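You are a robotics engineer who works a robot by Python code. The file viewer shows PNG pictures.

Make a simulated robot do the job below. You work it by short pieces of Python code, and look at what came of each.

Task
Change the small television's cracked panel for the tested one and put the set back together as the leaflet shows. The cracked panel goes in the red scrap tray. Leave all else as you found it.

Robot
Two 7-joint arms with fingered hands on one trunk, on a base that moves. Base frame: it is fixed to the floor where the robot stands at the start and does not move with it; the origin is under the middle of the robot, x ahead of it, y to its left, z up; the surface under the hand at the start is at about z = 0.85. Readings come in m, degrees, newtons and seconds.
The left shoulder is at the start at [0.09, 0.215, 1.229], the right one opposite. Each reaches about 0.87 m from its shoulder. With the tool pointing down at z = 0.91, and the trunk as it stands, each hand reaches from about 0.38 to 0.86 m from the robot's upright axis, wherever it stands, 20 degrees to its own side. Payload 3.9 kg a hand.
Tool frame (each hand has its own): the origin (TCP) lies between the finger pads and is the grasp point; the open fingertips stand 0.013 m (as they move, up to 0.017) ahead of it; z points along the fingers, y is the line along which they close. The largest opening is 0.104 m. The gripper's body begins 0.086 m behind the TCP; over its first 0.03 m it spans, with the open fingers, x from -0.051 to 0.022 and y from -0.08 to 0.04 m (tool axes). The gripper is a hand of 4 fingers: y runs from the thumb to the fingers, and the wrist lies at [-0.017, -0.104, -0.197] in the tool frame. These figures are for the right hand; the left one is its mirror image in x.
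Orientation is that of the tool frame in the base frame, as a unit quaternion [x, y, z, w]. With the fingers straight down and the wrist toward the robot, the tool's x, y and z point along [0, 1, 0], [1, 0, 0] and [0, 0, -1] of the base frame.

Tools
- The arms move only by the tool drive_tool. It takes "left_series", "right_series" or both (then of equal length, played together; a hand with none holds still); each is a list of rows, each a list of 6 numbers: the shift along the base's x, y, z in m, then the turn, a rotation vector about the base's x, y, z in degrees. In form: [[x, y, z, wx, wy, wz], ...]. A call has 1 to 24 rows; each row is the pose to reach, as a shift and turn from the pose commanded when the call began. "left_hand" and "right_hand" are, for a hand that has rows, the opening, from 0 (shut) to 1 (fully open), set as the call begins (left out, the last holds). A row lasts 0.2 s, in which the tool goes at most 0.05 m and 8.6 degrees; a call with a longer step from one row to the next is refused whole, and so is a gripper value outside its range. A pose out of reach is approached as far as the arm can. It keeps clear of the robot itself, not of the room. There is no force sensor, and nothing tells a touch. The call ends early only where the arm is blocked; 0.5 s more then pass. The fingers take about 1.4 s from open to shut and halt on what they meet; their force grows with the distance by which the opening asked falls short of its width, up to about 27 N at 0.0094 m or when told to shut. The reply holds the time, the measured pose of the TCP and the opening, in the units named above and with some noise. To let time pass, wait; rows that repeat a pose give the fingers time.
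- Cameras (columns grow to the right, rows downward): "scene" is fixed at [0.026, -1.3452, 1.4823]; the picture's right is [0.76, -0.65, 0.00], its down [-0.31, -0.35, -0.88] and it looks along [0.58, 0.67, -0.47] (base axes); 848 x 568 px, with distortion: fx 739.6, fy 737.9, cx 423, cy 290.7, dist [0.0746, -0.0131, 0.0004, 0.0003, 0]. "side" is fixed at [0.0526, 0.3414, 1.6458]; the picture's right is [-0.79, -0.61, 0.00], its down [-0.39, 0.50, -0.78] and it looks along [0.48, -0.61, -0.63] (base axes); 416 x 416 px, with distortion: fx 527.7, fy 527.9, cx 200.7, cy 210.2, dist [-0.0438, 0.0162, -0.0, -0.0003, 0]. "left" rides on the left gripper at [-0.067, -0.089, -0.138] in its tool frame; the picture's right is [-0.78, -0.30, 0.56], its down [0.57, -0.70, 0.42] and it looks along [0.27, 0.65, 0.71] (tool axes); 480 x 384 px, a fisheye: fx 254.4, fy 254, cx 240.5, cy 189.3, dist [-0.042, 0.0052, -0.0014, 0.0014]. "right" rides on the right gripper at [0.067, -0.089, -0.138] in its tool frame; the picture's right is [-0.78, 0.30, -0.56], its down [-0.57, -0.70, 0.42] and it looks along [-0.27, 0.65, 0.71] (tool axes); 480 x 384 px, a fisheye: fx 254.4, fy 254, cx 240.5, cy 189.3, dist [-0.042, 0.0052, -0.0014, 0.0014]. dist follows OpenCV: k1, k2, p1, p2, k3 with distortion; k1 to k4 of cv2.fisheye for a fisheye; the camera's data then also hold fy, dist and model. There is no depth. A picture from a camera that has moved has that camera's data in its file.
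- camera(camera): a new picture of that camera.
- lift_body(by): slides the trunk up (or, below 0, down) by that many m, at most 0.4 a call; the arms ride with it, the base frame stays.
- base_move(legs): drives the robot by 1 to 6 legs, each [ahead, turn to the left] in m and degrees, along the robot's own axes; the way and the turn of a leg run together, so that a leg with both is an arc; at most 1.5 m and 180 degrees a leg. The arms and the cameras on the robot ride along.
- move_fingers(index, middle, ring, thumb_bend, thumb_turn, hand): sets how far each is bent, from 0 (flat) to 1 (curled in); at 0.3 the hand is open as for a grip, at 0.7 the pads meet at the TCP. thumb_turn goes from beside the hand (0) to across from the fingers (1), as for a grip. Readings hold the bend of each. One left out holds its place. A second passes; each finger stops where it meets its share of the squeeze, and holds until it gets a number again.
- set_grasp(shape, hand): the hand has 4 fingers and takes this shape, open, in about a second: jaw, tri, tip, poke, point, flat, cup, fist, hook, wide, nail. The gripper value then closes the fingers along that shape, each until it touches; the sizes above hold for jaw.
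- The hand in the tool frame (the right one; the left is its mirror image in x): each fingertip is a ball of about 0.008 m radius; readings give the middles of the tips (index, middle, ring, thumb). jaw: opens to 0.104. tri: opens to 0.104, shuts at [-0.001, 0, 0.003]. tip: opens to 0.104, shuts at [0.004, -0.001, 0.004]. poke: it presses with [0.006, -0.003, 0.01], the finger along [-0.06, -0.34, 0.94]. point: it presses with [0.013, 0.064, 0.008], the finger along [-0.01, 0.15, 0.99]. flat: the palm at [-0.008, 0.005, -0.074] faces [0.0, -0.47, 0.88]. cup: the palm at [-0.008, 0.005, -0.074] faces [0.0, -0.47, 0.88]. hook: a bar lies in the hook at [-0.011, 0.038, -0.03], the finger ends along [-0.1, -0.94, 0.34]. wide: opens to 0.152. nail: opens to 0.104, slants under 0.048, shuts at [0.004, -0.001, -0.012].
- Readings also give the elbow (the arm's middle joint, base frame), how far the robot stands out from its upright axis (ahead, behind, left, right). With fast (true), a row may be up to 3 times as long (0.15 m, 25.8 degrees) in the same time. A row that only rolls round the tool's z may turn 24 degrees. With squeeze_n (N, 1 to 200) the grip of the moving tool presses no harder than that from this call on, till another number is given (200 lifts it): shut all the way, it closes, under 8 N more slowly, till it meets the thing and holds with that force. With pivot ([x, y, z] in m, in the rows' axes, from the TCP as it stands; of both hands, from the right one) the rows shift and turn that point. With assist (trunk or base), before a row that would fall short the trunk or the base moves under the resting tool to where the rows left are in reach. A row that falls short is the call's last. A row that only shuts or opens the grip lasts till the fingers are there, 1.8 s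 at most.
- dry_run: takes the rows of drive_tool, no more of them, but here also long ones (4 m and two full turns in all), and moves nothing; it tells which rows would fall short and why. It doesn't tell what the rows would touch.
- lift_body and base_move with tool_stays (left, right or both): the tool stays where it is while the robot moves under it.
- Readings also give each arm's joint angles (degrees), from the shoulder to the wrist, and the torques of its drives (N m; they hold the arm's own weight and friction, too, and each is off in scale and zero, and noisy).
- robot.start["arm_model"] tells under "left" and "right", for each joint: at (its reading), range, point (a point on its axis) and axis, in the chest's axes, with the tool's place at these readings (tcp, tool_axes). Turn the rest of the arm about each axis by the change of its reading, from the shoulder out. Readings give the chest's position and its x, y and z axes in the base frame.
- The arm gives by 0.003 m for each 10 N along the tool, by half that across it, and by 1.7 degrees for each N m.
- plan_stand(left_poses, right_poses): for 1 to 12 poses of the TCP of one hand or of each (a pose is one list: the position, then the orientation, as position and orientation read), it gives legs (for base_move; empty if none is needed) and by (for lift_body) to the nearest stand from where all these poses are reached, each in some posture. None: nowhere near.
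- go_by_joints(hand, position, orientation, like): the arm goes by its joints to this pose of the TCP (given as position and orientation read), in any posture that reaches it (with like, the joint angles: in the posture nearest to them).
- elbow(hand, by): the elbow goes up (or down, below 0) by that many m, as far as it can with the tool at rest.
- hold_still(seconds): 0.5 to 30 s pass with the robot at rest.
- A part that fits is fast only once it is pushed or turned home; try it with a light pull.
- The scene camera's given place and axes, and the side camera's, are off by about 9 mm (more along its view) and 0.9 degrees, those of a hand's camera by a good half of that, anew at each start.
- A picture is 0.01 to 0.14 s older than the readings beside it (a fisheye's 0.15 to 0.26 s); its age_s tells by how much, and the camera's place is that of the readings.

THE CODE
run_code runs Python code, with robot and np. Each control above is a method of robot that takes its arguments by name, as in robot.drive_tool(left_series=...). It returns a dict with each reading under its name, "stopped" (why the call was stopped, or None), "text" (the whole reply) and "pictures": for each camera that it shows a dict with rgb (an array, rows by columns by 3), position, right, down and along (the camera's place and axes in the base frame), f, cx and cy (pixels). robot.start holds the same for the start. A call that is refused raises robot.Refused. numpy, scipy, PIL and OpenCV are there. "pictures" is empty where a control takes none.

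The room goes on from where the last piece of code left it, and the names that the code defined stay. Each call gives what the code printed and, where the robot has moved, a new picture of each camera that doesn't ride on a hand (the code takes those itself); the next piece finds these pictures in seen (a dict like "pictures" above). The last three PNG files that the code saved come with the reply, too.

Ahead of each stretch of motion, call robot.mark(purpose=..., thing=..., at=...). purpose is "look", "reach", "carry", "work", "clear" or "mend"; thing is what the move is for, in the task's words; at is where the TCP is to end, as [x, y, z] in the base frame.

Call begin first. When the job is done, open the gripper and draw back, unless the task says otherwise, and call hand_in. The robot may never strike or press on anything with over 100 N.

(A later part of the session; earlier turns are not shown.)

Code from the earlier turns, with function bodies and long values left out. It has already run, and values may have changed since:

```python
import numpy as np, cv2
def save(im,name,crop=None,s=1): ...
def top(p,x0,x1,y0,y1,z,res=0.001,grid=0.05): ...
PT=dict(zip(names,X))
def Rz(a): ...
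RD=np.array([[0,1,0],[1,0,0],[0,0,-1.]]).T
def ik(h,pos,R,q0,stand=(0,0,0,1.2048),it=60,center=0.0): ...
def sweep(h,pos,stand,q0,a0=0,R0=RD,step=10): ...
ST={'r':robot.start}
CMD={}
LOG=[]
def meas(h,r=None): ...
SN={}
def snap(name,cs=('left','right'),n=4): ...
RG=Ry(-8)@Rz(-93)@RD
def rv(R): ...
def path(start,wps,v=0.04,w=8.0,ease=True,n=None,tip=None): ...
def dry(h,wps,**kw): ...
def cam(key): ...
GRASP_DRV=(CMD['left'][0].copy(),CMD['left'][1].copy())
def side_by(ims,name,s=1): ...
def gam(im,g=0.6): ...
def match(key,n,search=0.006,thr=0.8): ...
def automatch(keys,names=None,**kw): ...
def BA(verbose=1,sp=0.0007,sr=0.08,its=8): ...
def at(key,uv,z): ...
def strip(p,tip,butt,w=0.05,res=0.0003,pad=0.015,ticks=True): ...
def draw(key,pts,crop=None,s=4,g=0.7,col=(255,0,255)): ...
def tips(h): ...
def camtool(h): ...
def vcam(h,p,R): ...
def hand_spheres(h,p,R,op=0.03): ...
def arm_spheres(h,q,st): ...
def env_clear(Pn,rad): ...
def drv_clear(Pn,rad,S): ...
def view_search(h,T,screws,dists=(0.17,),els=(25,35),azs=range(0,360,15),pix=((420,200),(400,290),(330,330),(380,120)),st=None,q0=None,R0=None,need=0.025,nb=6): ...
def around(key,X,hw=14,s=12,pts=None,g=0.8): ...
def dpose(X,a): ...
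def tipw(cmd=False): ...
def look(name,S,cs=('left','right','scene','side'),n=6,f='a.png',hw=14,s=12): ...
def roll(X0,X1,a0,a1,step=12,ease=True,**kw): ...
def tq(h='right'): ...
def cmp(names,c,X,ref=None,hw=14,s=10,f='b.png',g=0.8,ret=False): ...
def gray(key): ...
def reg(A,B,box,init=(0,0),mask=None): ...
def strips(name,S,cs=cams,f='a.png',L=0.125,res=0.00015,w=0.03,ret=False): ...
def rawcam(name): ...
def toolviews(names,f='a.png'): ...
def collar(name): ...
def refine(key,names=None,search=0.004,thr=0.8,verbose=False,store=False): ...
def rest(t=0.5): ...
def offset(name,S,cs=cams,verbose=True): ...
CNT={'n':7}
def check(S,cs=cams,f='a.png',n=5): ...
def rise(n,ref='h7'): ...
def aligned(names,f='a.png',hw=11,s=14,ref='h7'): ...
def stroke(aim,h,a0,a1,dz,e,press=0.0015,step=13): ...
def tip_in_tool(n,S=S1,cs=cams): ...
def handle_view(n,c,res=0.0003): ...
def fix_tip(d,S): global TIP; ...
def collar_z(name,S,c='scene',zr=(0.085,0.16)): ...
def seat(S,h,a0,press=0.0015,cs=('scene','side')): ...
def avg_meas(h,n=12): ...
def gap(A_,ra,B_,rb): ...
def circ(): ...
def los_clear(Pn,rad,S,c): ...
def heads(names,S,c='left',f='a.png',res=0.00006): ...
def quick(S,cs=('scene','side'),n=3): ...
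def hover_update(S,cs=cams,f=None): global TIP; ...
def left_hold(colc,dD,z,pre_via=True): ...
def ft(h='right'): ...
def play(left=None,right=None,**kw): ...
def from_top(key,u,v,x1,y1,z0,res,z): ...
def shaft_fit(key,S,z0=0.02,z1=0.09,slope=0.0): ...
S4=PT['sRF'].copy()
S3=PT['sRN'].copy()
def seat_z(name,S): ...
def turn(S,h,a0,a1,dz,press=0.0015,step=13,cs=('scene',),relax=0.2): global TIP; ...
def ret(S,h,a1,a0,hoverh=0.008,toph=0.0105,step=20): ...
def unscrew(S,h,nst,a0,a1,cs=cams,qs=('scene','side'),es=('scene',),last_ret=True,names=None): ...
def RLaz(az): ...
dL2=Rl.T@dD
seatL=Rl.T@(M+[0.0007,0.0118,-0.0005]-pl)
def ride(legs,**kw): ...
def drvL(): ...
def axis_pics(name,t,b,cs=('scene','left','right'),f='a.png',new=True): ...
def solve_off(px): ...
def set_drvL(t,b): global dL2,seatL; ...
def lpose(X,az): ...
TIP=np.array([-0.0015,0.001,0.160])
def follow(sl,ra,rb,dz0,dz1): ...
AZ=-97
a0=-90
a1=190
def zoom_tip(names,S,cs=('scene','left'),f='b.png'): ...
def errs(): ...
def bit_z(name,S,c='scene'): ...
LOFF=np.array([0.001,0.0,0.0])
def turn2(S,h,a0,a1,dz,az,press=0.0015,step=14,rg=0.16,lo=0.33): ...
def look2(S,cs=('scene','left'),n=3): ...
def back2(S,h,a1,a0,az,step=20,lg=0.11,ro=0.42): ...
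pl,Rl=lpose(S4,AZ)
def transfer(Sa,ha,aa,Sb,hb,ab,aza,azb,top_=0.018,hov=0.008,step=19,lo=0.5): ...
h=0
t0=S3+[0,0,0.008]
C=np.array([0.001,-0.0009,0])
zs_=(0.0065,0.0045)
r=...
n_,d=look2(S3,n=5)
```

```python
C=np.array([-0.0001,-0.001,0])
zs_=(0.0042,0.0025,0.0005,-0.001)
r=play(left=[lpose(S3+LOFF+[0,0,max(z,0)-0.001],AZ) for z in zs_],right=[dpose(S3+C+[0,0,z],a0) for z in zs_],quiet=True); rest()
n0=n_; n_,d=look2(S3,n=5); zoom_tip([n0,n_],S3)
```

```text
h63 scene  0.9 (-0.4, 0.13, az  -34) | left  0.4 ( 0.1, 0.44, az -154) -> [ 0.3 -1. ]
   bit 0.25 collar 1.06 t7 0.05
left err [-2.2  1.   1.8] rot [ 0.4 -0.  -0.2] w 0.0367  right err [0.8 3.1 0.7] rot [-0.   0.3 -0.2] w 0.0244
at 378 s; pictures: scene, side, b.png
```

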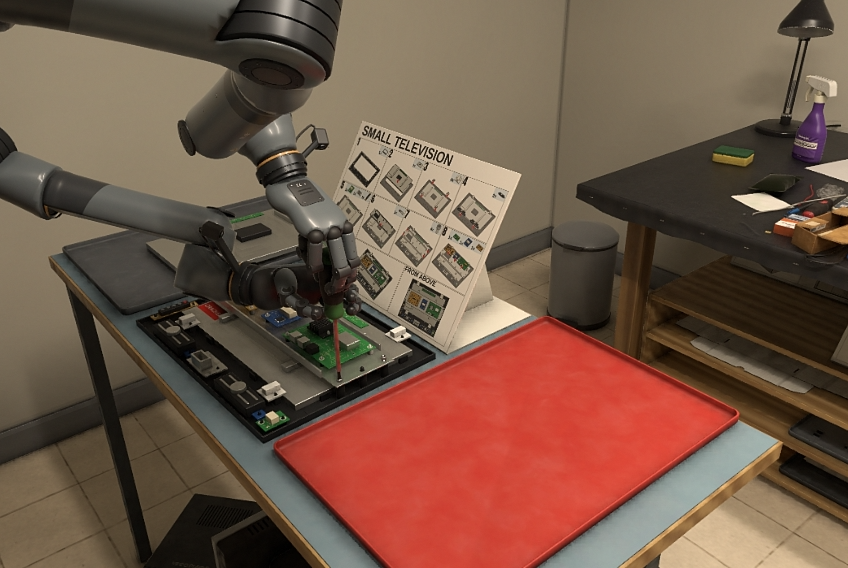

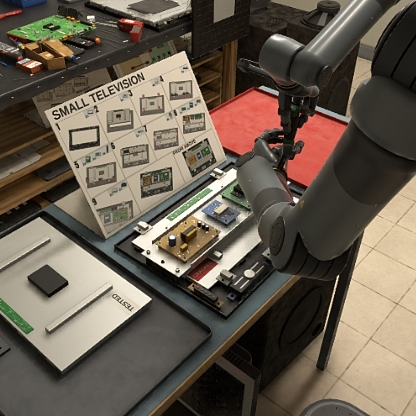

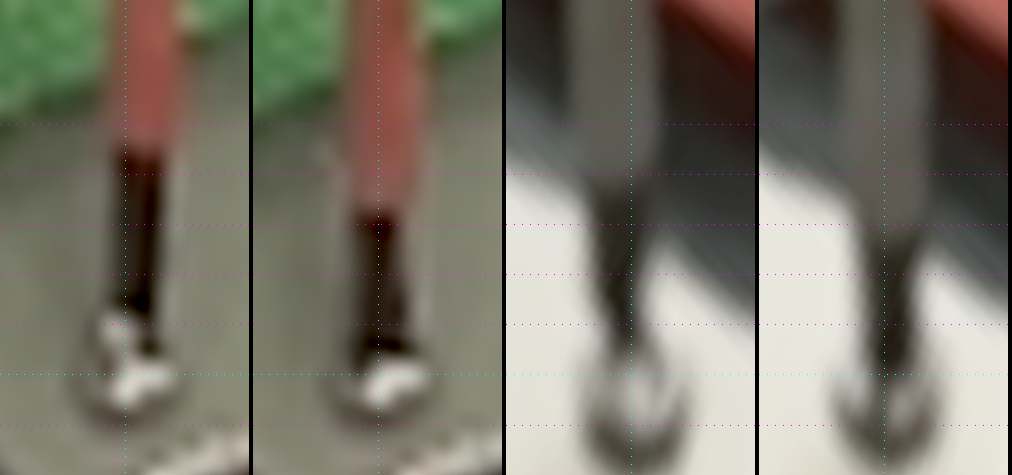

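```python
def turn2(S,h,a0,a1,dz,az,press=0.0015,step=14,rg=0.16,lo=0.35,first=False):
    if not first: play(left=[lpose(S+LOFF+[0,0,h-0.001],az)],right=[dpose(S+[0,0,h],a0)],rh=rg,quiet=True)
    n=int(np.ceil(abs(a1-a0)/step))+1; sp=np.ones(n); sp[0]=sp[-1]=0.5; u=np.cumsum(sp)/sp.sum()
    sr=[dpose(S+[0,0,h-press],a0)]+[dpose(S+[0,0,h-press+dz*f],a0+(a1-a0)*f) for f in u]
    sl=[lpose(S+LOFF+[0,0,h-0.001+dz*f],az) for f in np.r_[0,u]]
    return play(left=sl,right=sr,lh=lo,quiet=True)
def look3(S,cs=('scene',),n=3):
    CNT['n']+=1; name='h%d'%CNT['n']; snap(name,cs,n)
    x0,sl,ex,q=shaft_fit((name,'scene'),S); b=bit_z(name,S)*1e3-13; pm,Rm=meas('right'); pc,Rc=CMD['right']
    print('  %s shaft %.1f (%.1f) bit %.2f t7 %.2f rerr %s rot %s w %.4f %.4f'%(name,x0*1e3,np.degrees(sl),b,tq()[6],np.round((pm-pc)*1e3,1),np.round(rv(Rm@Rc.T),1),ST['r']['left_width'],ST['r']['right_width']))
    return name,x0,b
a1=200; dz=0.0007*290/360; bz=[0.25]
for k in range(3):
    r=turn2(S3,h,a0,a1,min(dz,0.0029-h),AZ,first=(k==0),press=0.002 if k==0 else 0.0015); h=min(h+dz,0.0029)
    n_,x0,b=look3(S3); bz.append(b)
    if r['stopped'] or abs(x0)>0.002 or abs(b-0.25-h*1e3)>0.8 or k==2: break
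    r=back2(S3,h,a1,a0,AZ)
    n_,x0,b=look3(S3)
    if r['stopped'] or abs(x0)>0.002 or abs(b-0.25-h*1e3)>1.2: break
print(np.round(bz,2),h,r['stopped']); t0=S3+[0,0,h]; axis_pics('g22',t0,t0+[0,0,0.205]); print(ST['r']['left_joint angles'],ST['r']['right_joint angles'])
```

```text
h64 shaft 0.6 (-0.1) bit 0.58 t7 0.01 rerr [0.9 2.8 1.5] rot [ 0.1 -0.1 -0.2] w 0.0367 0.0242
  h65 shaft 0.3 (-0.4) bit 0.61 t7 0.11 rerr [0.2 3.4 0.1] rot [-0.1  0.3 -0.1] w 0.0178 0.0449
  h66 shaft 0.3 (-1.1) bit 1.74 t7 0.10 rerr [0.5 2.5 1.4] rot [ 0.2  0.  -0.3] w 0.0356 0.0252
  h67 shaft 0.4 (-1.0) bit 1.93 t7 0.08 rerr [-0.6  2.8  0.5] rot [-0.   0.1 -0.3] w 0.0207 0.0433
  h68 shaft 0.5 (-0.8) bit 1.94 t7 0.07 rerr [-0.4  3.9  1.2] rot [ 0.2  0.1 -0.2] w 0.0376 0.0222
[0.25 0.58 1.74 1.94] 0.0016916666666666664 None
('g22', 'left') 8 [-0.1  0.3  0.8] [ 0.22 -0.03 -0.23] med 0.15
('g22', 'right') 3 [ 0.5 -0.5  0.3] [-0.06 -0.03 -0.55] med 0.36
[array([ 0.83, -0.56,  0.  ]), array([-0.89, -0.45, -0.  ]), array([0.27, 0.96, 0.  ])]
[15.0, 6.1, -46.3, 69.5, 139.8, -16.5, -37.5] [85.3, 46.8, -120.4, 76.0, -60.2, 82.1, 10.5]
at 409 s; pictures: scene, side, a.png
```

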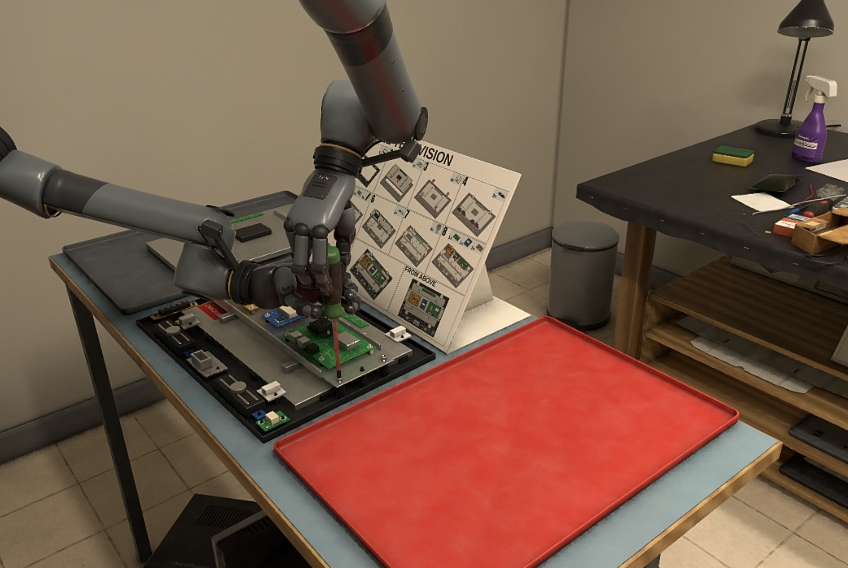

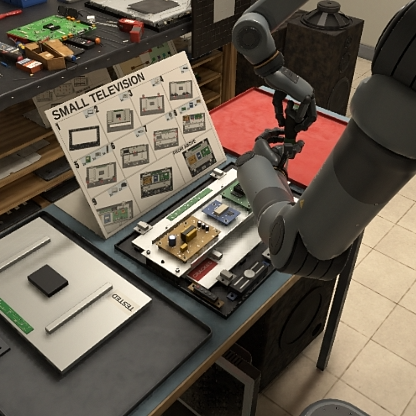

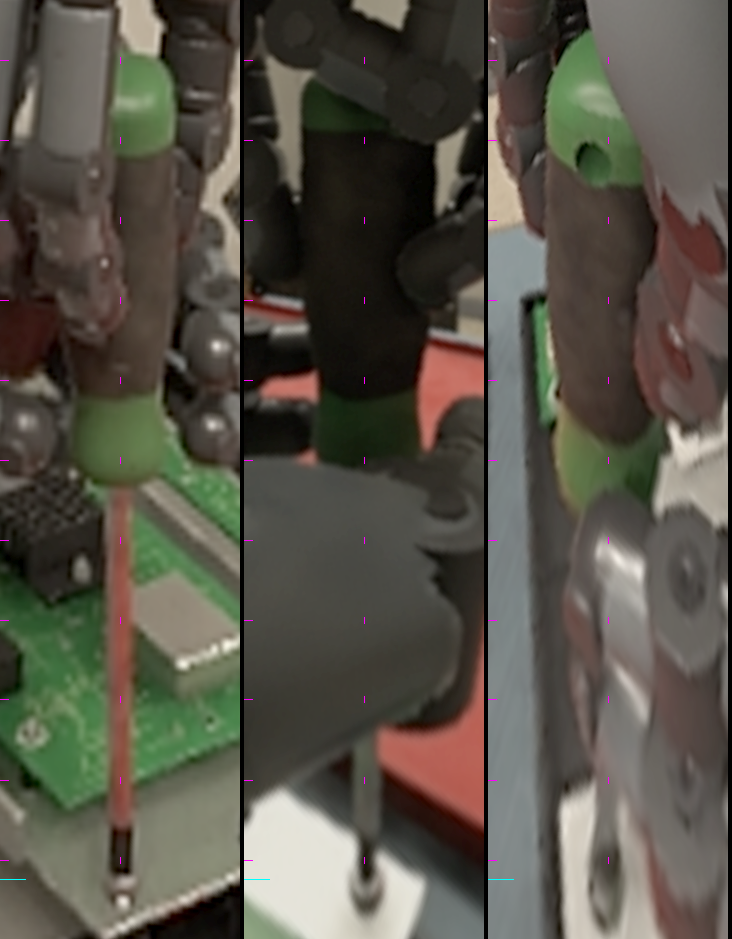

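```python
nm=[]
for k in range(3):
    r=back2(S3,h,a1,a0,AZ)
    n_,x0,b=look3(S3)
    if r['stopped'] or abs(x0)>0.002 or abs(b-0.25-h*1e3)>1.3: break
    r=turn2(S3,h,a0,a1,min(dz,0.0029-h),AZ); h=min(h+dz,0.0029)
    n_,x0,b=look3(S3,n=5); bz.append(b); nm.append(n_)
    if r['stopped'] or abs(x0)>0.002 or abs(b-0.25-h*1e3)>0.9: break
print(np.round(bz,2),h,r['stopped']); heads(['h63','h64','h66','h68']+nm,S3,'scene','a.png',res=0.0001)
```

```text
h69 shaft 0.4 (-1.3) bit 1.93 t7 0.03 rerr [0.2 3.7 1.4] rot [-0.1 -0.2 -0.6] w 0.0170 0.0449
  h70 shaft -0.4 (-1.2) bit 2.97 t7 0.10 rerr [0.4 4.5 1.5] rot [-0.1  0.2 -0. ] w 0.0375 0.0254
  h71 shaft 0.3 (-1.2) bit 3.16 t7 0.11 rerr [-1.3  2.6  0.2] rot [-0.   0.1 -0.5] w 0.0205 0.0440
  h72 shaft 0.7 (-1.0) bit 3.34 t7 0.09 rerr [-0.4  3.4  1.5] rot [ 0.1  0.2 -0. ] w 0.0360 0.0228
  h73 shaft 0.3 (-1.0) bit 3.34 t7 0.05 rerr [1.1 2.5 0.9] rot [-0.2  0.1 -0.2] w 0.0167 0.0446
  h74 shaft -0.5 (-0.8) bit 3.72 t7 -0.04 rerr [0.6 3.2 3.5] rot [ 0.1 -0.1 -0.2] w 0.0371 0.0246
[0.25 0.58 1.74 1.94 2.97 3.34 3.72] 0.0029 None
at 449 s; pictures: scene, side, a.png
```

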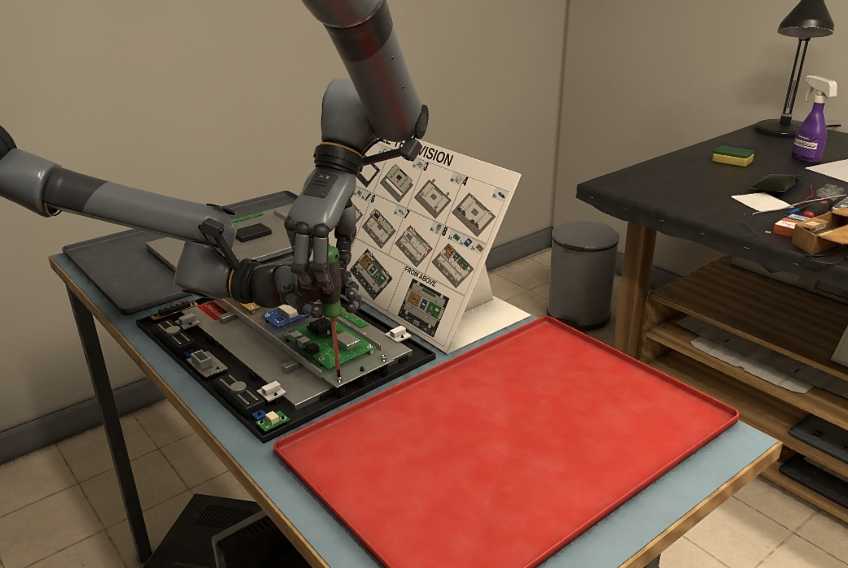

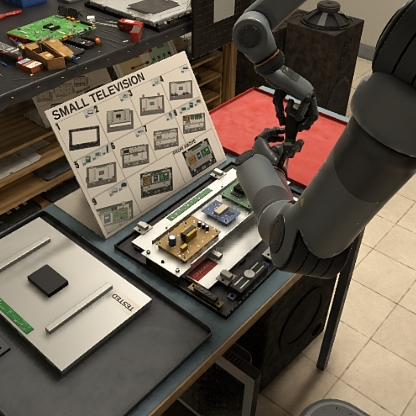

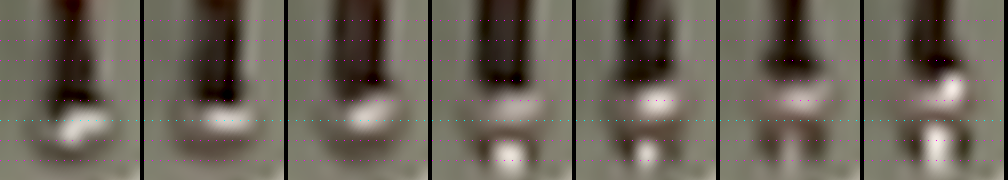

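```python
h=0.0033
r=back2(S3,h,a1,a0,AZ); n_,x0,b=look3(S3)
if not r['stopped'] and abs(x0)<0.002:
    r=turn2(S3,h,a0,a1,0.0001,AZ); rest(); n_,x0,b=look3(S3,n=6); nm.append(n_)
heads(['h63']+nm,S3,'scene','a.png',res=0.00008)
snap('g23',('scene','left'),6); refine(('g23','left'),search=0.008)
ims=[]
for S in (PT['sLN'],PT['sLF'],S3,S4):
    im,ex=strip(cam(('g23','scene')),S+[0,0,-0.006],S+[0,0,0.012],w=0.014,res=0.00008,pad=0.0,ticks=False)
    for z in np.arange(-0.004,0.0101,0.002): im[int((0.012-z)/0.00008),::8]=(255,0,255) if abs(z)>1e-6 else (0,255,255)
    ims.append(im)
side_by(ims,'b.png')
```

```text
h75 shaft 0.7 (-1.2) bit 4.00 t7 0.08 rerr [-0.4  1.6  0.9] rot [-0.1  0.1 -0.3] w 0.0179 0.0440
  h76 shaft -0.1 (-0.9) bit 3.30 t7 0.06 rerr [-0.8  2.8  2.2] rot [-0.2 -0.  -0.3] w 0.0369 0.0246
at 462 s; pictures: scene, side, a.png, b.png
```

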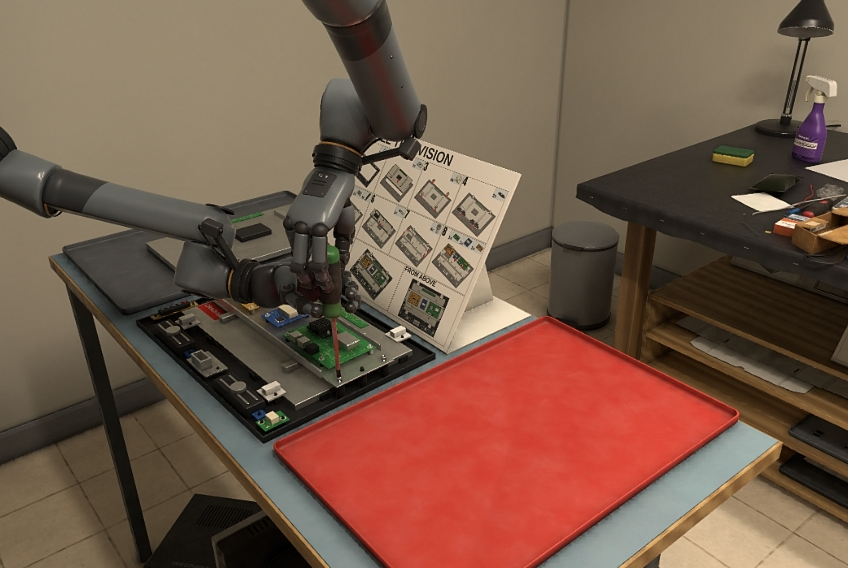

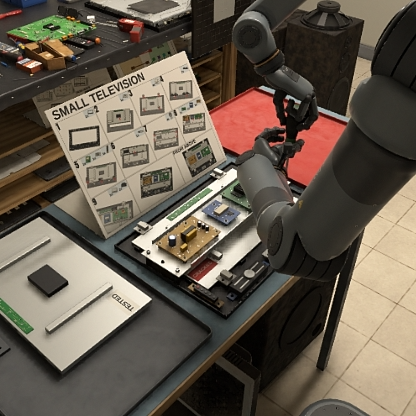

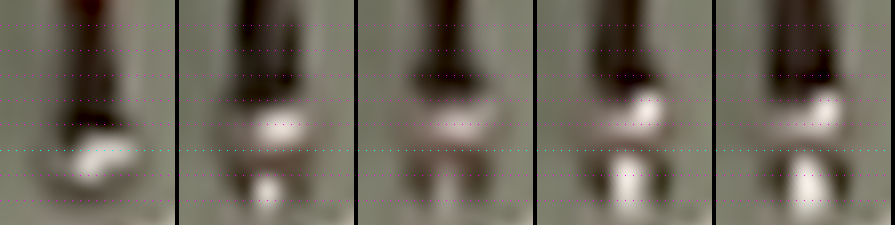

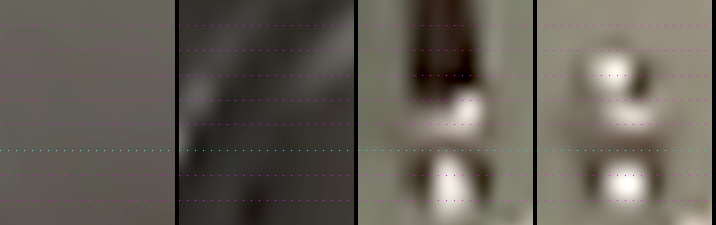

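```python
print(len(LOG),type(LOG[0]))
for i,r in enumerate(LOG[:34]):
    try:
        print(i,r['time_s'],r['robot x, y, heading'],round(r['chest position'][2],3),'L',r['left_position'],np.round(r['left_joint angles']).astype(int).tolist(),r['left_width'],'R',r['right_position'],np.round(r['right_joint angles']).astype(int).tolist())
    except Exception as e: print(i,e); break
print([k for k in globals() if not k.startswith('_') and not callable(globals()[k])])
```

```text
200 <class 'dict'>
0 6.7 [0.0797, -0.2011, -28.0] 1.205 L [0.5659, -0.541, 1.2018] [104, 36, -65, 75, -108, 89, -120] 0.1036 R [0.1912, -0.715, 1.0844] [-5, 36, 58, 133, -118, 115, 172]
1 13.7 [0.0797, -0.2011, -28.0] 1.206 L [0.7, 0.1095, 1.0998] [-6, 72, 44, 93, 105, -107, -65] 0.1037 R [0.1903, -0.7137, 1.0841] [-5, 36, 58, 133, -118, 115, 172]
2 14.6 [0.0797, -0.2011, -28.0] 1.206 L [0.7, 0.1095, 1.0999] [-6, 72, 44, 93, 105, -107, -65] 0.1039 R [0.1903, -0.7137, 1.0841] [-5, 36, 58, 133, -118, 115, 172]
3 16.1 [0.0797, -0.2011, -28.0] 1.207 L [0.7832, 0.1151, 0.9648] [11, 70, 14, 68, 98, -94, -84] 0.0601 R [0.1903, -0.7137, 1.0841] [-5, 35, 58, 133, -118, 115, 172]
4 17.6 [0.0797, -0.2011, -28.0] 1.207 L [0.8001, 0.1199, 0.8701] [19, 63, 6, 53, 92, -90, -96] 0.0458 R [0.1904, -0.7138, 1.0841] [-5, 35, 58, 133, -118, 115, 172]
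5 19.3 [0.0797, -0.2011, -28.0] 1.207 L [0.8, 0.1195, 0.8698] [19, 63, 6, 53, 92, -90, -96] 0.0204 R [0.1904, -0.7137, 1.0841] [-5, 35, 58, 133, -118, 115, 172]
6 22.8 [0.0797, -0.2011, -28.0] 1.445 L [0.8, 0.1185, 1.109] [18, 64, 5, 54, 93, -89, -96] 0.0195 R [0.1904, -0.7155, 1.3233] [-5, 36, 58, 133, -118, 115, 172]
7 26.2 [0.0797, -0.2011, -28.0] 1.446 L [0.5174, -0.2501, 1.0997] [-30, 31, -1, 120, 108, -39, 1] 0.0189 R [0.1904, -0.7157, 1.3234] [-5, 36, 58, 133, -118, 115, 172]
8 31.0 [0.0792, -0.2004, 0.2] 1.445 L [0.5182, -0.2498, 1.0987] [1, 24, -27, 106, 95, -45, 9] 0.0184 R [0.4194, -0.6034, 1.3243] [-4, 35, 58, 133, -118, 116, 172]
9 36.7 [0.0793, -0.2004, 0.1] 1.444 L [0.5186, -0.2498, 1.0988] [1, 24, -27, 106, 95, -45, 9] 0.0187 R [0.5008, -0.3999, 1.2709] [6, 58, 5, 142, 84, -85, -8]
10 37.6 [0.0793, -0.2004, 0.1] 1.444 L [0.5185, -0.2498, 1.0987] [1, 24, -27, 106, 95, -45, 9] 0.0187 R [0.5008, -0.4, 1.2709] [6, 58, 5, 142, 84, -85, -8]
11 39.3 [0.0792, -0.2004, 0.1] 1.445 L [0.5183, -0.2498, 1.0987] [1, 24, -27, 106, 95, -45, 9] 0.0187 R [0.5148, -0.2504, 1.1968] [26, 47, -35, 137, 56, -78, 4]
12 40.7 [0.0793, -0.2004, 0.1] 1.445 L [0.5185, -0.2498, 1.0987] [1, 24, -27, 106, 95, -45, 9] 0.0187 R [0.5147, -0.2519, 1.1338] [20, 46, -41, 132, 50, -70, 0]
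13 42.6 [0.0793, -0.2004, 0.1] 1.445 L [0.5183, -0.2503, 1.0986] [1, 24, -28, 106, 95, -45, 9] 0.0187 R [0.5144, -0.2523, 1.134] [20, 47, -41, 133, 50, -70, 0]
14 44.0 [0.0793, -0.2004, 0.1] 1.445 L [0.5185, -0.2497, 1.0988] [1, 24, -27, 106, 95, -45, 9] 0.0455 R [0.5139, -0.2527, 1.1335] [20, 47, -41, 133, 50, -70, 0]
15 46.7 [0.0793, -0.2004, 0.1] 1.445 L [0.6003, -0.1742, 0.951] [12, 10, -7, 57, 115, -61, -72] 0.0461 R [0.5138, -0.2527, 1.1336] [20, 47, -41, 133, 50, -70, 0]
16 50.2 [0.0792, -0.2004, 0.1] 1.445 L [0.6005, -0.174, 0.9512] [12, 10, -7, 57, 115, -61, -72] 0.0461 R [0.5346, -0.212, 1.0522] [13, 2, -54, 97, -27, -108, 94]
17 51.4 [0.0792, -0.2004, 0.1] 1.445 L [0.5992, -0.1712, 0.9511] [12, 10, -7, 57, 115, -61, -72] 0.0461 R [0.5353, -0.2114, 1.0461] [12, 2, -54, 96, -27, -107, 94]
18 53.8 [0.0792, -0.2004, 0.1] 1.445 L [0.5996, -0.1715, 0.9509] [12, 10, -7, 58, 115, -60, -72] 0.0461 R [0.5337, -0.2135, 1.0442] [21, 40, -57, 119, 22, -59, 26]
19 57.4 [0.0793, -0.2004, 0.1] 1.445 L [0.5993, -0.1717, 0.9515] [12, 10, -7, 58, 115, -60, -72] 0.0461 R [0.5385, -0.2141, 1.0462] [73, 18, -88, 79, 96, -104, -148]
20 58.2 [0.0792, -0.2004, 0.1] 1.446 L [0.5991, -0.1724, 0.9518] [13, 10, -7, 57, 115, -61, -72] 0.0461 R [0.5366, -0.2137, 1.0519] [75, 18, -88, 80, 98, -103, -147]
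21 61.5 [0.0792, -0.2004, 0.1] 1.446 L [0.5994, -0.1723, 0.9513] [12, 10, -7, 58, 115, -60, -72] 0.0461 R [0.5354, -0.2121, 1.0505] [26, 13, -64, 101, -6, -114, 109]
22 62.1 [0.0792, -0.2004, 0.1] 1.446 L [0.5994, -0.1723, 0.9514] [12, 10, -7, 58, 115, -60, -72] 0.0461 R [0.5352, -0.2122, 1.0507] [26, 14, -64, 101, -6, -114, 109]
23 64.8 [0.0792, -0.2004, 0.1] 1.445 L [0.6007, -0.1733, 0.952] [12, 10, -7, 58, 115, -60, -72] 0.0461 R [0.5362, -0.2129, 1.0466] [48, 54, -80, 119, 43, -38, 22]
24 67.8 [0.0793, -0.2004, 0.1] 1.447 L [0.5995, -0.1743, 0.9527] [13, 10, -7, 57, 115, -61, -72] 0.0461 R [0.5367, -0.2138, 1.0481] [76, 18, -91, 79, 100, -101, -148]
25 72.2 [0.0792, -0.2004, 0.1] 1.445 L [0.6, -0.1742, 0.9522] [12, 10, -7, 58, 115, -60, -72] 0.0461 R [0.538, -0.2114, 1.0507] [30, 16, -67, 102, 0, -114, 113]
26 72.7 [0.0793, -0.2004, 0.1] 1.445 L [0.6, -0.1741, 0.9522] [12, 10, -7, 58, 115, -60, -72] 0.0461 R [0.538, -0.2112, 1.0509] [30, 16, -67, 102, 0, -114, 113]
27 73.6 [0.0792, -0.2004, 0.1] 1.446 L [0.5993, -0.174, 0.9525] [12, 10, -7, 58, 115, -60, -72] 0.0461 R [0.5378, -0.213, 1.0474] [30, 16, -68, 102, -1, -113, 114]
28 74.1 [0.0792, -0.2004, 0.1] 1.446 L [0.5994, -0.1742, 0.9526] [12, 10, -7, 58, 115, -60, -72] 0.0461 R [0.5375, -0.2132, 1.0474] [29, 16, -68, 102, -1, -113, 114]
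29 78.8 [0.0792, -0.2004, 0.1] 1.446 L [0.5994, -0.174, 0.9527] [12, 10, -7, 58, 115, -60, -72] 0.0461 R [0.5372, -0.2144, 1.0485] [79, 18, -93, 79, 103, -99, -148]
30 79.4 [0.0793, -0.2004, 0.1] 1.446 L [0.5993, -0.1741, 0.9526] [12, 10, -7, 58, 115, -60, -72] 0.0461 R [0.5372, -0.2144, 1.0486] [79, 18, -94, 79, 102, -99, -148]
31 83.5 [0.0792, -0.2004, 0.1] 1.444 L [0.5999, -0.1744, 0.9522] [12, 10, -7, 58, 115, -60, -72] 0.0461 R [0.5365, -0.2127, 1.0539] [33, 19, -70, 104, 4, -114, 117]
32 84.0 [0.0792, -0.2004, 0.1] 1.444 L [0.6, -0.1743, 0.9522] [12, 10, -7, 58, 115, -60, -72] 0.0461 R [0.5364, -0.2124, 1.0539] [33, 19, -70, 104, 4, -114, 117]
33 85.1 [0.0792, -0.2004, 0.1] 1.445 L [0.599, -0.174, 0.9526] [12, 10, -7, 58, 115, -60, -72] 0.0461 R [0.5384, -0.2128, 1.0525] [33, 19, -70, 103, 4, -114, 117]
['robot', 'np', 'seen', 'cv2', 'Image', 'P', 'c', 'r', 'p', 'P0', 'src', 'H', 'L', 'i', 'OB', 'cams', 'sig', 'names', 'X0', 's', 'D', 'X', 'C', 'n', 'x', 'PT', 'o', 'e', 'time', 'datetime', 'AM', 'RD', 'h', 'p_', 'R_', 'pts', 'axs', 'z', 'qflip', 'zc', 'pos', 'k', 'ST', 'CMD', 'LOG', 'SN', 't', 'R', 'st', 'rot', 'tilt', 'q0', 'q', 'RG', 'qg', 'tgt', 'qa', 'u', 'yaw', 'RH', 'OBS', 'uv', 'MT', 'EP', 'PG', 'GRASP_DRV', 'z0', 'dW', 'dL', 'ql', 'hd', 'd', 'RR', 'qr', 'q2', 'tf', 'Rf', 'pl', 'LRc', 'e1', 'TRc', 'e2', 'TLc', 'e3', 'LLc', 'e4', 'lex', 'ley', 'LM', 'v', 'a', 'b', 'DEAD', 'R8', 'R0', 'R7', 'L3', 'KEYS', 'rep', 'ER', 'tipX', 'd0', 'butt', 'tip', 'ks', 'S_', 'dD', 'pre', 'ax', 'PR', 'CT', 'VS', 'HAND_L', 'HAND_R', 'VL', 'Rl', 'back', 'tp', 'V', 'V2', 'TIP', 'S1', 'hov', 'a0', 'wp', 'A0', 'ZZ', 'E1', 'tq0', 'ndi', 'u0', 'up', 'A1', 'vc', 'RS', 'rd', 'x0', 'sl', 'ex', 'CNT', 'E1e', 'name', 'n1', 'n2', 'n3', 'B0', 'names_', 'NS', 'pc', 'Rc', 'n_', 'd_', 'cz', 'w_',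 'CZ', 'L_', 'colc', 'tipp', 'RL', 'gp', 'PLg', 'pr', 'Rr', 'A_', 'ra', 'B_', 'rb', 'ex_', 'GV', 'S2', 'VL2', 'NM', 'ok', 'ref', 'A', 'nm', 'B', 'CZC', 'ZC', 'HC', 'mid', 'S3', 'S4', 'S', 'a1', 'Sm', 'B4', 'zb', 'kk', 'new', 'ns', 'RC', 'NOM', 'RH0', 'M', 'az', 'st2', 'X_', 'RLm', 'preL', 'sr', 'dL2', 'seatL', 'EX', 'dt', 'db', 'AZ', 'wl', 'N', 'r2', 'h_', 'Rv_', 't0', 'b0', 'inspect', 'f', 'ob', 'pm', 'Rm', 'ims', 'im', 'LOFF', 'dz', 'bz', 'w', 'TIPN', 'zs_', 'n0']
at 462 s; pictures: none, as the robot has not moved
```

```python
qgL=[19,63,6,53,92,-90,-96]
print('home reach')
for ys in(-0.378,-0.34,-0.30):
    for hd in(-15,0,15,25):
        o=[]
        for zc in(1.12,1.2,1.3):
            q,e=ik('left',GRASP_DRV if np.ndim(GRASP_DRV[0])==0 else GRASP_DRV[0],RG,qgL,(0.08,ys,hd,zc),it=100); o.append('%5.1f(q4 %3.0f)'%(e*1e3,q[3]))
        print(ys,hd,o)
qRa=np.array([65.0,56.1,-95.5,119.4,59.7,-101.3,172.3]); qLa=np.array([15.0,6.1,-46.3,69.5,139.8,-16.5,-37.5])
qmid=[48,54,-80,119,43,-38,22]
S1=PT['sLN'].copy(); S2=PT['sLF'].copy()
def rng(S,st):
    best=None
    for a_,q0 in((80,qmid),(60,[84,50,-110,110,30,0,80])):
        o=sweep('right',dpose(S,a_)[0],st,q0,a0=a_)
        if o and (best is None or max(o)-min(o)>best[1]-best[0]): best=(min(o),max(o))
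    return best
for ys,hds in((-0.378,(0,12,20,28)),(-0.30,(-14,-7,0,8,16))):
    for hd in hds:
        st=(0.08,ys,hd,1.444); o=[]
        for S in(S1,S2,S3,S4):
            az=-110 if S[1]>-0.4 else -97
            q,e=ik('left',*lpose(S,az+(hd if S[1]>-0.4 else 0)*0),[12,10,-7,57,115,-61,-72] if S[1]>-0.4 else qLa,st,it=100,center=0.05)
            o.append((rng(S,st),round(e*1e3,1),int(q[1]),int(q[3])))
        print(ys,hd,o)
```

```text
home reach
-0.378 -15 [' 66.3(q4  23)', ' 75.9(q4  23)', '100.3(q4  23)']
-0.378 0 [' 88.1(q4  32)', '102.7(q4  28)', '126.8(q4  26)']
-0.378 15 ['127.5(q4  17)', '138.3(q4  12)', '150.1(q4  20)']
-0.378 25 ['150.8(q4  33)', '171.2(q4  28)', '190.7(q4  32)']
-0.34 -15 [' 47.3(q4  26)', ' 55.5(q4  23)', ' 80.8(q4  23)']
-0.34 0 [' 65.1(q4   7)', ' 80.8(q4  32)', '109.8(q4  28)']
-0.34 15 ['111.5(q4  25)', '118.9(q4  18)', '147.2(q4  11)']
-0.34 25 ['144.7(q4  12)', '156.6(q4  14)', '182.7(q4  29)']
-0.3 -15 [' 24.3(q4  31)', ' 37.4(q4  26)', ' 61.9(q4  23)']
-0.3 0 [' 54.9(q4  14)', ' 59.8(q4   7)', ' 90.7(q4  31)']
-0.3 15 [' 96.2(q4  29)', '108.3(q4  28)', '135.2(q4  27)']
-0.3 25 ['117.5(q4  21)', '142.7(q4  15)', '146.8(q4   6)']
-0.378 0 [((-80, 170), np.float64(0.0), 29, 66), ((-60, 120), np.float64(0.0), 24, 35), ((-90, 440), np.float64(0.0), 3, 68), ((-110, 450), np.float64(0.0), -5, 43)]
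-0.378 12 [((-70, 500), np.float64(0.0), 20, 54), ((-90, 160), np.float64(22.2), 8, 18), ((60, 400), np.float64(0.0), -7, 53), ((-100, 410), np.float64(24.9), -18, 18)]
-0.378 20 [((-60, 500), np.float64(0.0), 12, 38), ((-80, 200), np.float64(41.4), 2, 15), ((60, 270), np.float64(0.0), -17, 40), ((60, 390), np.float64(41.3), -21, 21)]
-0.378 28 [((-50, 500), np.float64(11.2), -1, 32), ((-70, 500), np.float64(61.9), -3, 14), ((30, 340), np.float64(13.0), -21, 33), ((60, 390), np.float64(60.8), -22, 32)]
-0.3 -14 [((-80, 160), np.float64(0.0), 30, 81), ((-60, 110), np.float64(0.0), 29, 64), ((-110, 450), np.float64(0.0), 0, 67), ((-130, 190), np.float64(0.0), -4, 47)]
-0.3 -7 [((-90, 180), np.float64(0.0), 28, 78), ((-80, 130), np.float64(0.0), 25, 58), ((-110, 430), np.float64(0.0), -6, 59), ((-120, 450), np.float64(0.1), -14, 28)]
-0.3 0 [((-80, 500), np.float64(0.0), 24, 73), ((-100, 150), np.float64(0.0), 19, 49), ((-110, 400), np.float64(0.0), -12, 49), ((-120, 430), np.float64(32.1), -17, 14)]
-0.3 8 [((-70, 500), np.float64(0.0), 19, 66), ((-80, 190), np.float64(0.1), 10, 27), ((50, 380), np.float64(0.1), -21, 29), ((-120, 400), np.float64(45.5), -21, 18)]
-0.3 16 [((-60, 500), np.float64(0.0), 12, 56), ((-80, 500), np.float64(20.8), 0, 21), ((50, 350), np.float64(23.5), -22, 28), ((50, 370), np.float64(63.1), -22, 25)]
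at 462 s; pictures: none, as the robot has not moved
```

```python
print([k for k in SN if k[1] in('scene','side')][:12], [k for k in SN if k[1] in('left','right')][:30])
snap('g24',('scene','side'),4)
k0=[k for k in SN if k[1]=='side'][0]; k1=[k for k in SN if k[1]=='scene'][0]
a=top(cam(k0),0.33,0.98,-0.7,0.25,0.855,0.001); b=top(cam(k1),0.33,0.98,-1.05,0.25,0.855,0.001)
save(gam(a,0.7),'a.png'); save(gam(b,0.7),'b.png')
```

```text
[('s0', 'scene'), ('s0', 'side'), ('s1', 'side'), ('s3', 'scene'), ('s4', 'scene'), ('s5', 'scene'), ('s6', 'scene'), ('s7', 'scene'), ('s7', 'side'), ('s8', 'scene'), ('s8', 'side'), ('s9', 'scene')] [('s0', 'left'), ('s0', 'right'), ('s1', 'left'), ('s1', 'right'), ('s2', 'left'), ('s3', 'left'), ('s4', 'left'), ('s5', 'left'), ('s6', 'left'), ('s7', 'left'), ('s7', 'right'), ('s8', 'left'), ('s8', 'right'), ('s9', 'left'), ('s9', 'right'), ('s10', 'left'), ('s10', 'right'), ('s11', 'left'), ('s11', 'right'), ('h1', 'left'), ('h1', 'right'), ('h2', 'left'), ('h2', 'right'), ('h3', 'left'), ('h3', 'right'), ('h4', 'left'), ('h4', 'right'), ('h5', 'left'), ('h5', 'right'), ('h6', 'left')]
at 462 s; pictures: a.png, b.png
```

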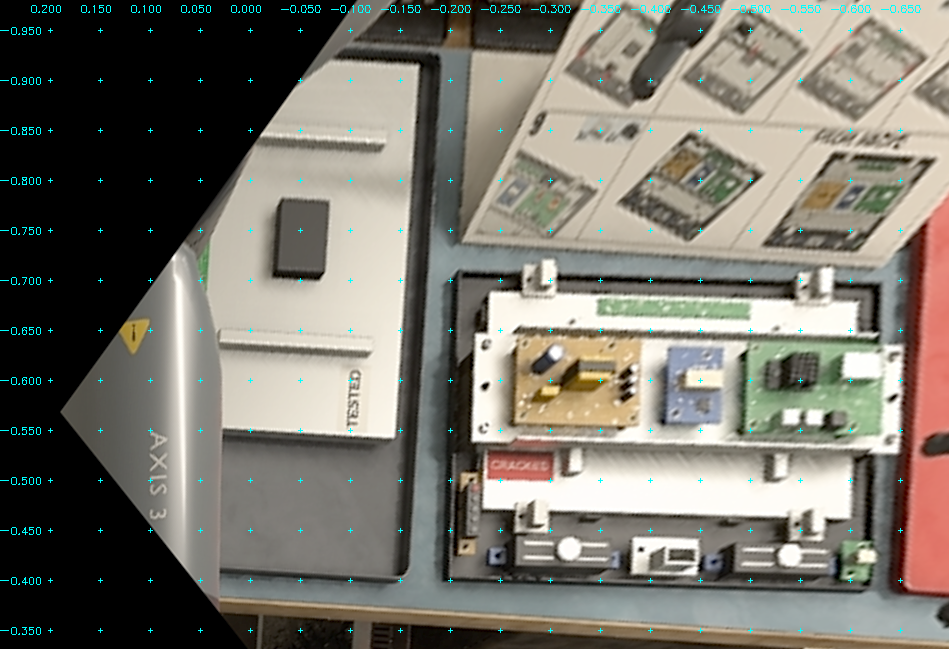

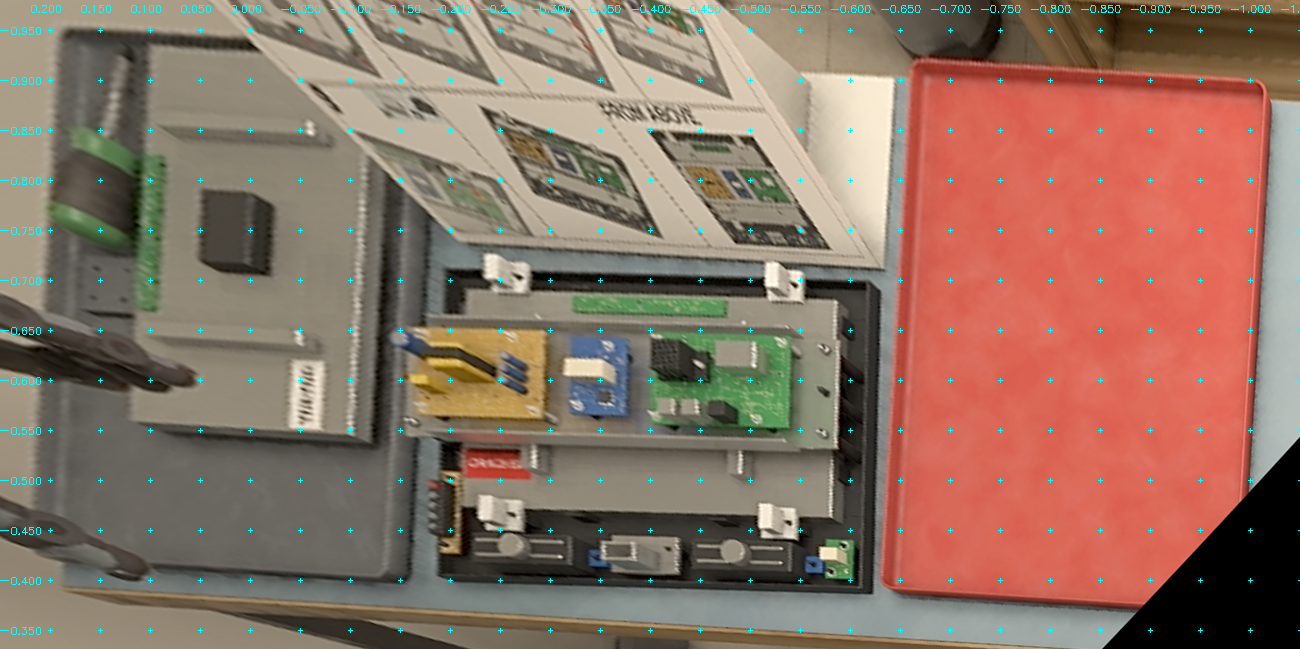

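```python
PG_=GRASP_DRV if np.ndim(GRASP_DRV[0])==0 else GRASP_DRV[0]
for ys,hds in((-0.26,(-36,-28,-20,-12,0,8)),(-0.23,(-36,-28,-20,0,8))):
    for hd in hds:
        st=(0.08,ys,hd,1.444); o=[]
        q,e=ik('left',PG_,RG,qgL,(0.08,ys,hd,1.18),it=100); o.append('home %.0f q4 %.0f'%(e*1e3,q[3]))
        for S in((S1,S2) if hd>-10 else (S3,S4)):
            az=-110 if S[1]>-0.4 else -97
            q,e=ik('left',*lpose(S,az),[12,10,-7,57,115,-61,-72] if S[1]>-0.4 else qLa,st,it=100,center=0.05)
            o.append((rng(S,st),float(round(e*1e3,1)),int(q[1]),int(q[3])))
        print(ys,hd,o)
```

```text
-0.26 -36 ['home 0 q4 36', ((-150, 130), 0.0, 2, 79), ((-110, 60), 0.0, 6, 67)]
-0.26 -28 ['home 0 q4 33', ((-130, 450), 0.0, 0, 72), ((-130, 90), 0.0, 1, 58)]
-0.26 -20 ['home 4 q4 23', ((-120, 450), 0.0, -4, 64), ((-150, 110), 0.0, -6, 45)]
-0.26 -12 ['home 19 q4 30', ((-120, 430), 0.0, -10, 55), ((-140, 190), 1.0, -21, 19)]
-0.26 0 ['home 47 q4 16', ((-70, 500), 0.0, 22, 75), ((-120, 160), 0.0, 16, 51)]
-0.26 8 ['home 69 q4 29', ((-70, 500), 0.0, 16, 68), ((-90, 500), 0.0, 8, 33)]
-0.23 -36 ['home 0 q4 50', ((-160, 110), 0.0, -1, 74), ((0, 60), 0.0, 2, 61)]
-0.23 -28 ['home 0 q4 48', ((-140, 450), 0.0, -5, 66), ((-130, 80), 0.0, -4, 50)]
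-0.23 -20 ['home 0 q4 40', ((-130, 440), 0.0, -10, 57), ((-150, 100), 0.0, -12, 30)]
-0.23 0 ['home 36 q4 24', ((-70, 500), 0.0, 20, 76), ((-80, 230), 0.0, 14, 52)]
-0.23 8 ['home 57 q4 9', ((-70, 500), 0.0, 14, 69), ((-90, 500), 0.0, 6, 35)]
at 462 s; pictures: none, as the robot has not moved
```

```python
Rp=Rz(10)@RD
pr0=CMD['right'][0]
sr=[CMD['right']]+path(CMD['right'],[(pr0+[0,0,0.035],Rz(190)@RD),(pr0+[0,0,0.095],Rz(160)@RD),(pr0+[-0.01,-0.05,0.135],Rz(100)@RD),(np.array([0.50,-0.74,1.2]),Rp)],v=0.025,w=15)
N=len(sr); print(N)
zl=np.clip((np.arange(N)-4)/(N-6),0,1); zl=0.055*(3*zl**2-2*zl**3)
p0,R0_=CMD['left']; sl=[(p0+[0,0,z],R0_) for z in zl]
for (pl,Rl),(pr,Rr) in zip(sl,sr):
    B_,rb=hand_spheres('left',pl,Rl,0.02); t=pl+Rl@seatL; ex_=np.array([t-(Rl@dL2)*s for s in np.arange(0.1,0.2,0.01)]); B_=np.r_[B_,ex_]; rb=np.r_[rb,np.full(len(ex_),0.0135)]
    print(round(gap(*hand_spheres('right',pr,Rr,0.065),B_,rb),3),end=' ')
dry('right',sr[1:])
```

```text
16
0.008 0.017 0.017 0.026 0.043 0.053 0.054 0.054 0.055 0.055 0.055 0.058 0.067 0.081 0.101 0.112 every row is in reach
right fingertips at the last pose, as now bent (base frame): [[0.517, -0.726, 1.198], [0.522, -0.745, 1.198], [0.501, -0.768, 1.266], [0.481, -0.741, 1.199]]
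at 462 s; pictures: scene, side
```

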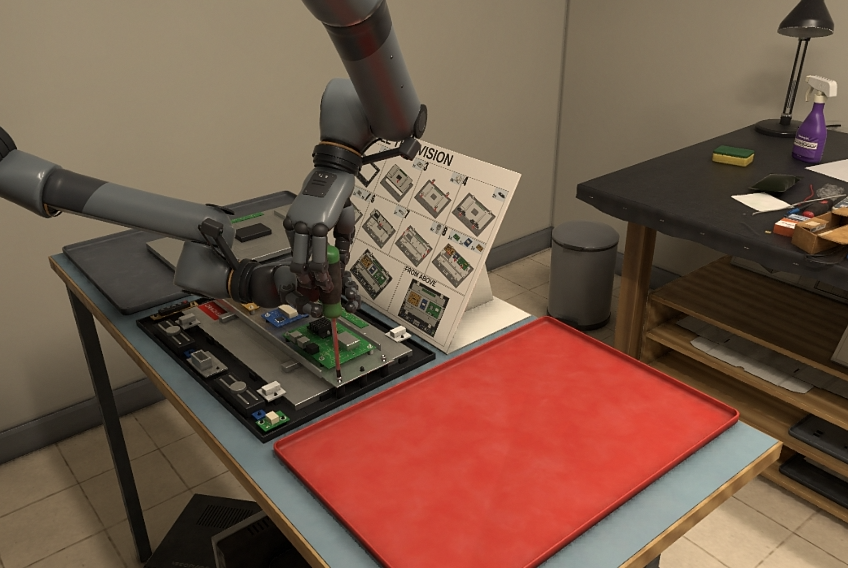

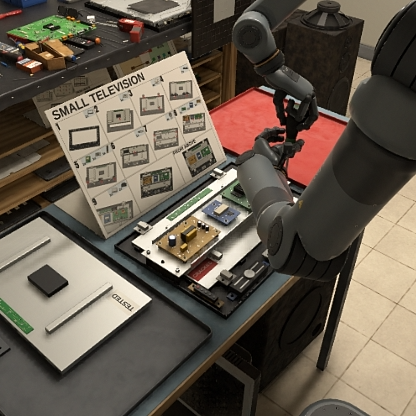

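```python
robot.mark(purpose='clear',thing='screwdriver: left hand takes it, right hand draws back',at=[0.50,-0.74,1.2])
play(left=[CMD['left']],lh=0.10,quiet=True)
r=play(left=sl,right=sr,rh=0.62); rest()
t,b=drvL(); axis_pics('g25',t,b,('scene','left')); ft('left')
ims=[]
for S in (PT['sLN'],PT['sLF'],S3,S4):
    im,ex=strip(cam(('g25','scene')),S+[0,0,-0.006],S+[0,0,0.012],w=0.014,res=0.00008,pad=0.0,ticks=False)
    for z in np.arange(-0.004,0.0101,0.002): im[int((0.012-z)/0.00008),::8]=(255,0,255) if abs(z)>1e-6 else (0,255,255)
    ims.append(im)
side_by(ims,'b.png')
```

```text
left [ 0.5257 -0.6044  1.0594] w 0.021 q [20.4, 15.6, -54.9, 84.3, 143.2, -3.9, -28.8]  err mm [-0.7  0.8  0.9] deg [ 0.54 -0.02 -0.08]
right [ 0.4998 -0.7365  1.2019] w 0.0622 q [6.0, 133.4, -45.1, 128.9, -29.1, 2.8, 141.0]  err mm [-0.2  3.5  1.9] deg [ 0.26 -0.22 -0.18]
t 470.2 stand [ 0.0784 -0.3757 -1.3409  1.445 ]
('g25', 'left') 8 [ 0.  -1.1  0.3] [ 0.11 -0.07 -0.29] med 0.16
[array([ 0.83, -0.56,  0.  ]), array([-0.9 , -0.44, -0.  ])]
[[-8.0, 18.1, 2.9], [11.0, 19.7, 2.9], [29.5, -3.9, -63.8], [0.8, -17.8, 1.9]] [0.63, 0.62, 1.0, 0.62, 1.0] 0.021
at 471 s; pictures: scene, side, a.png, b.png
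```

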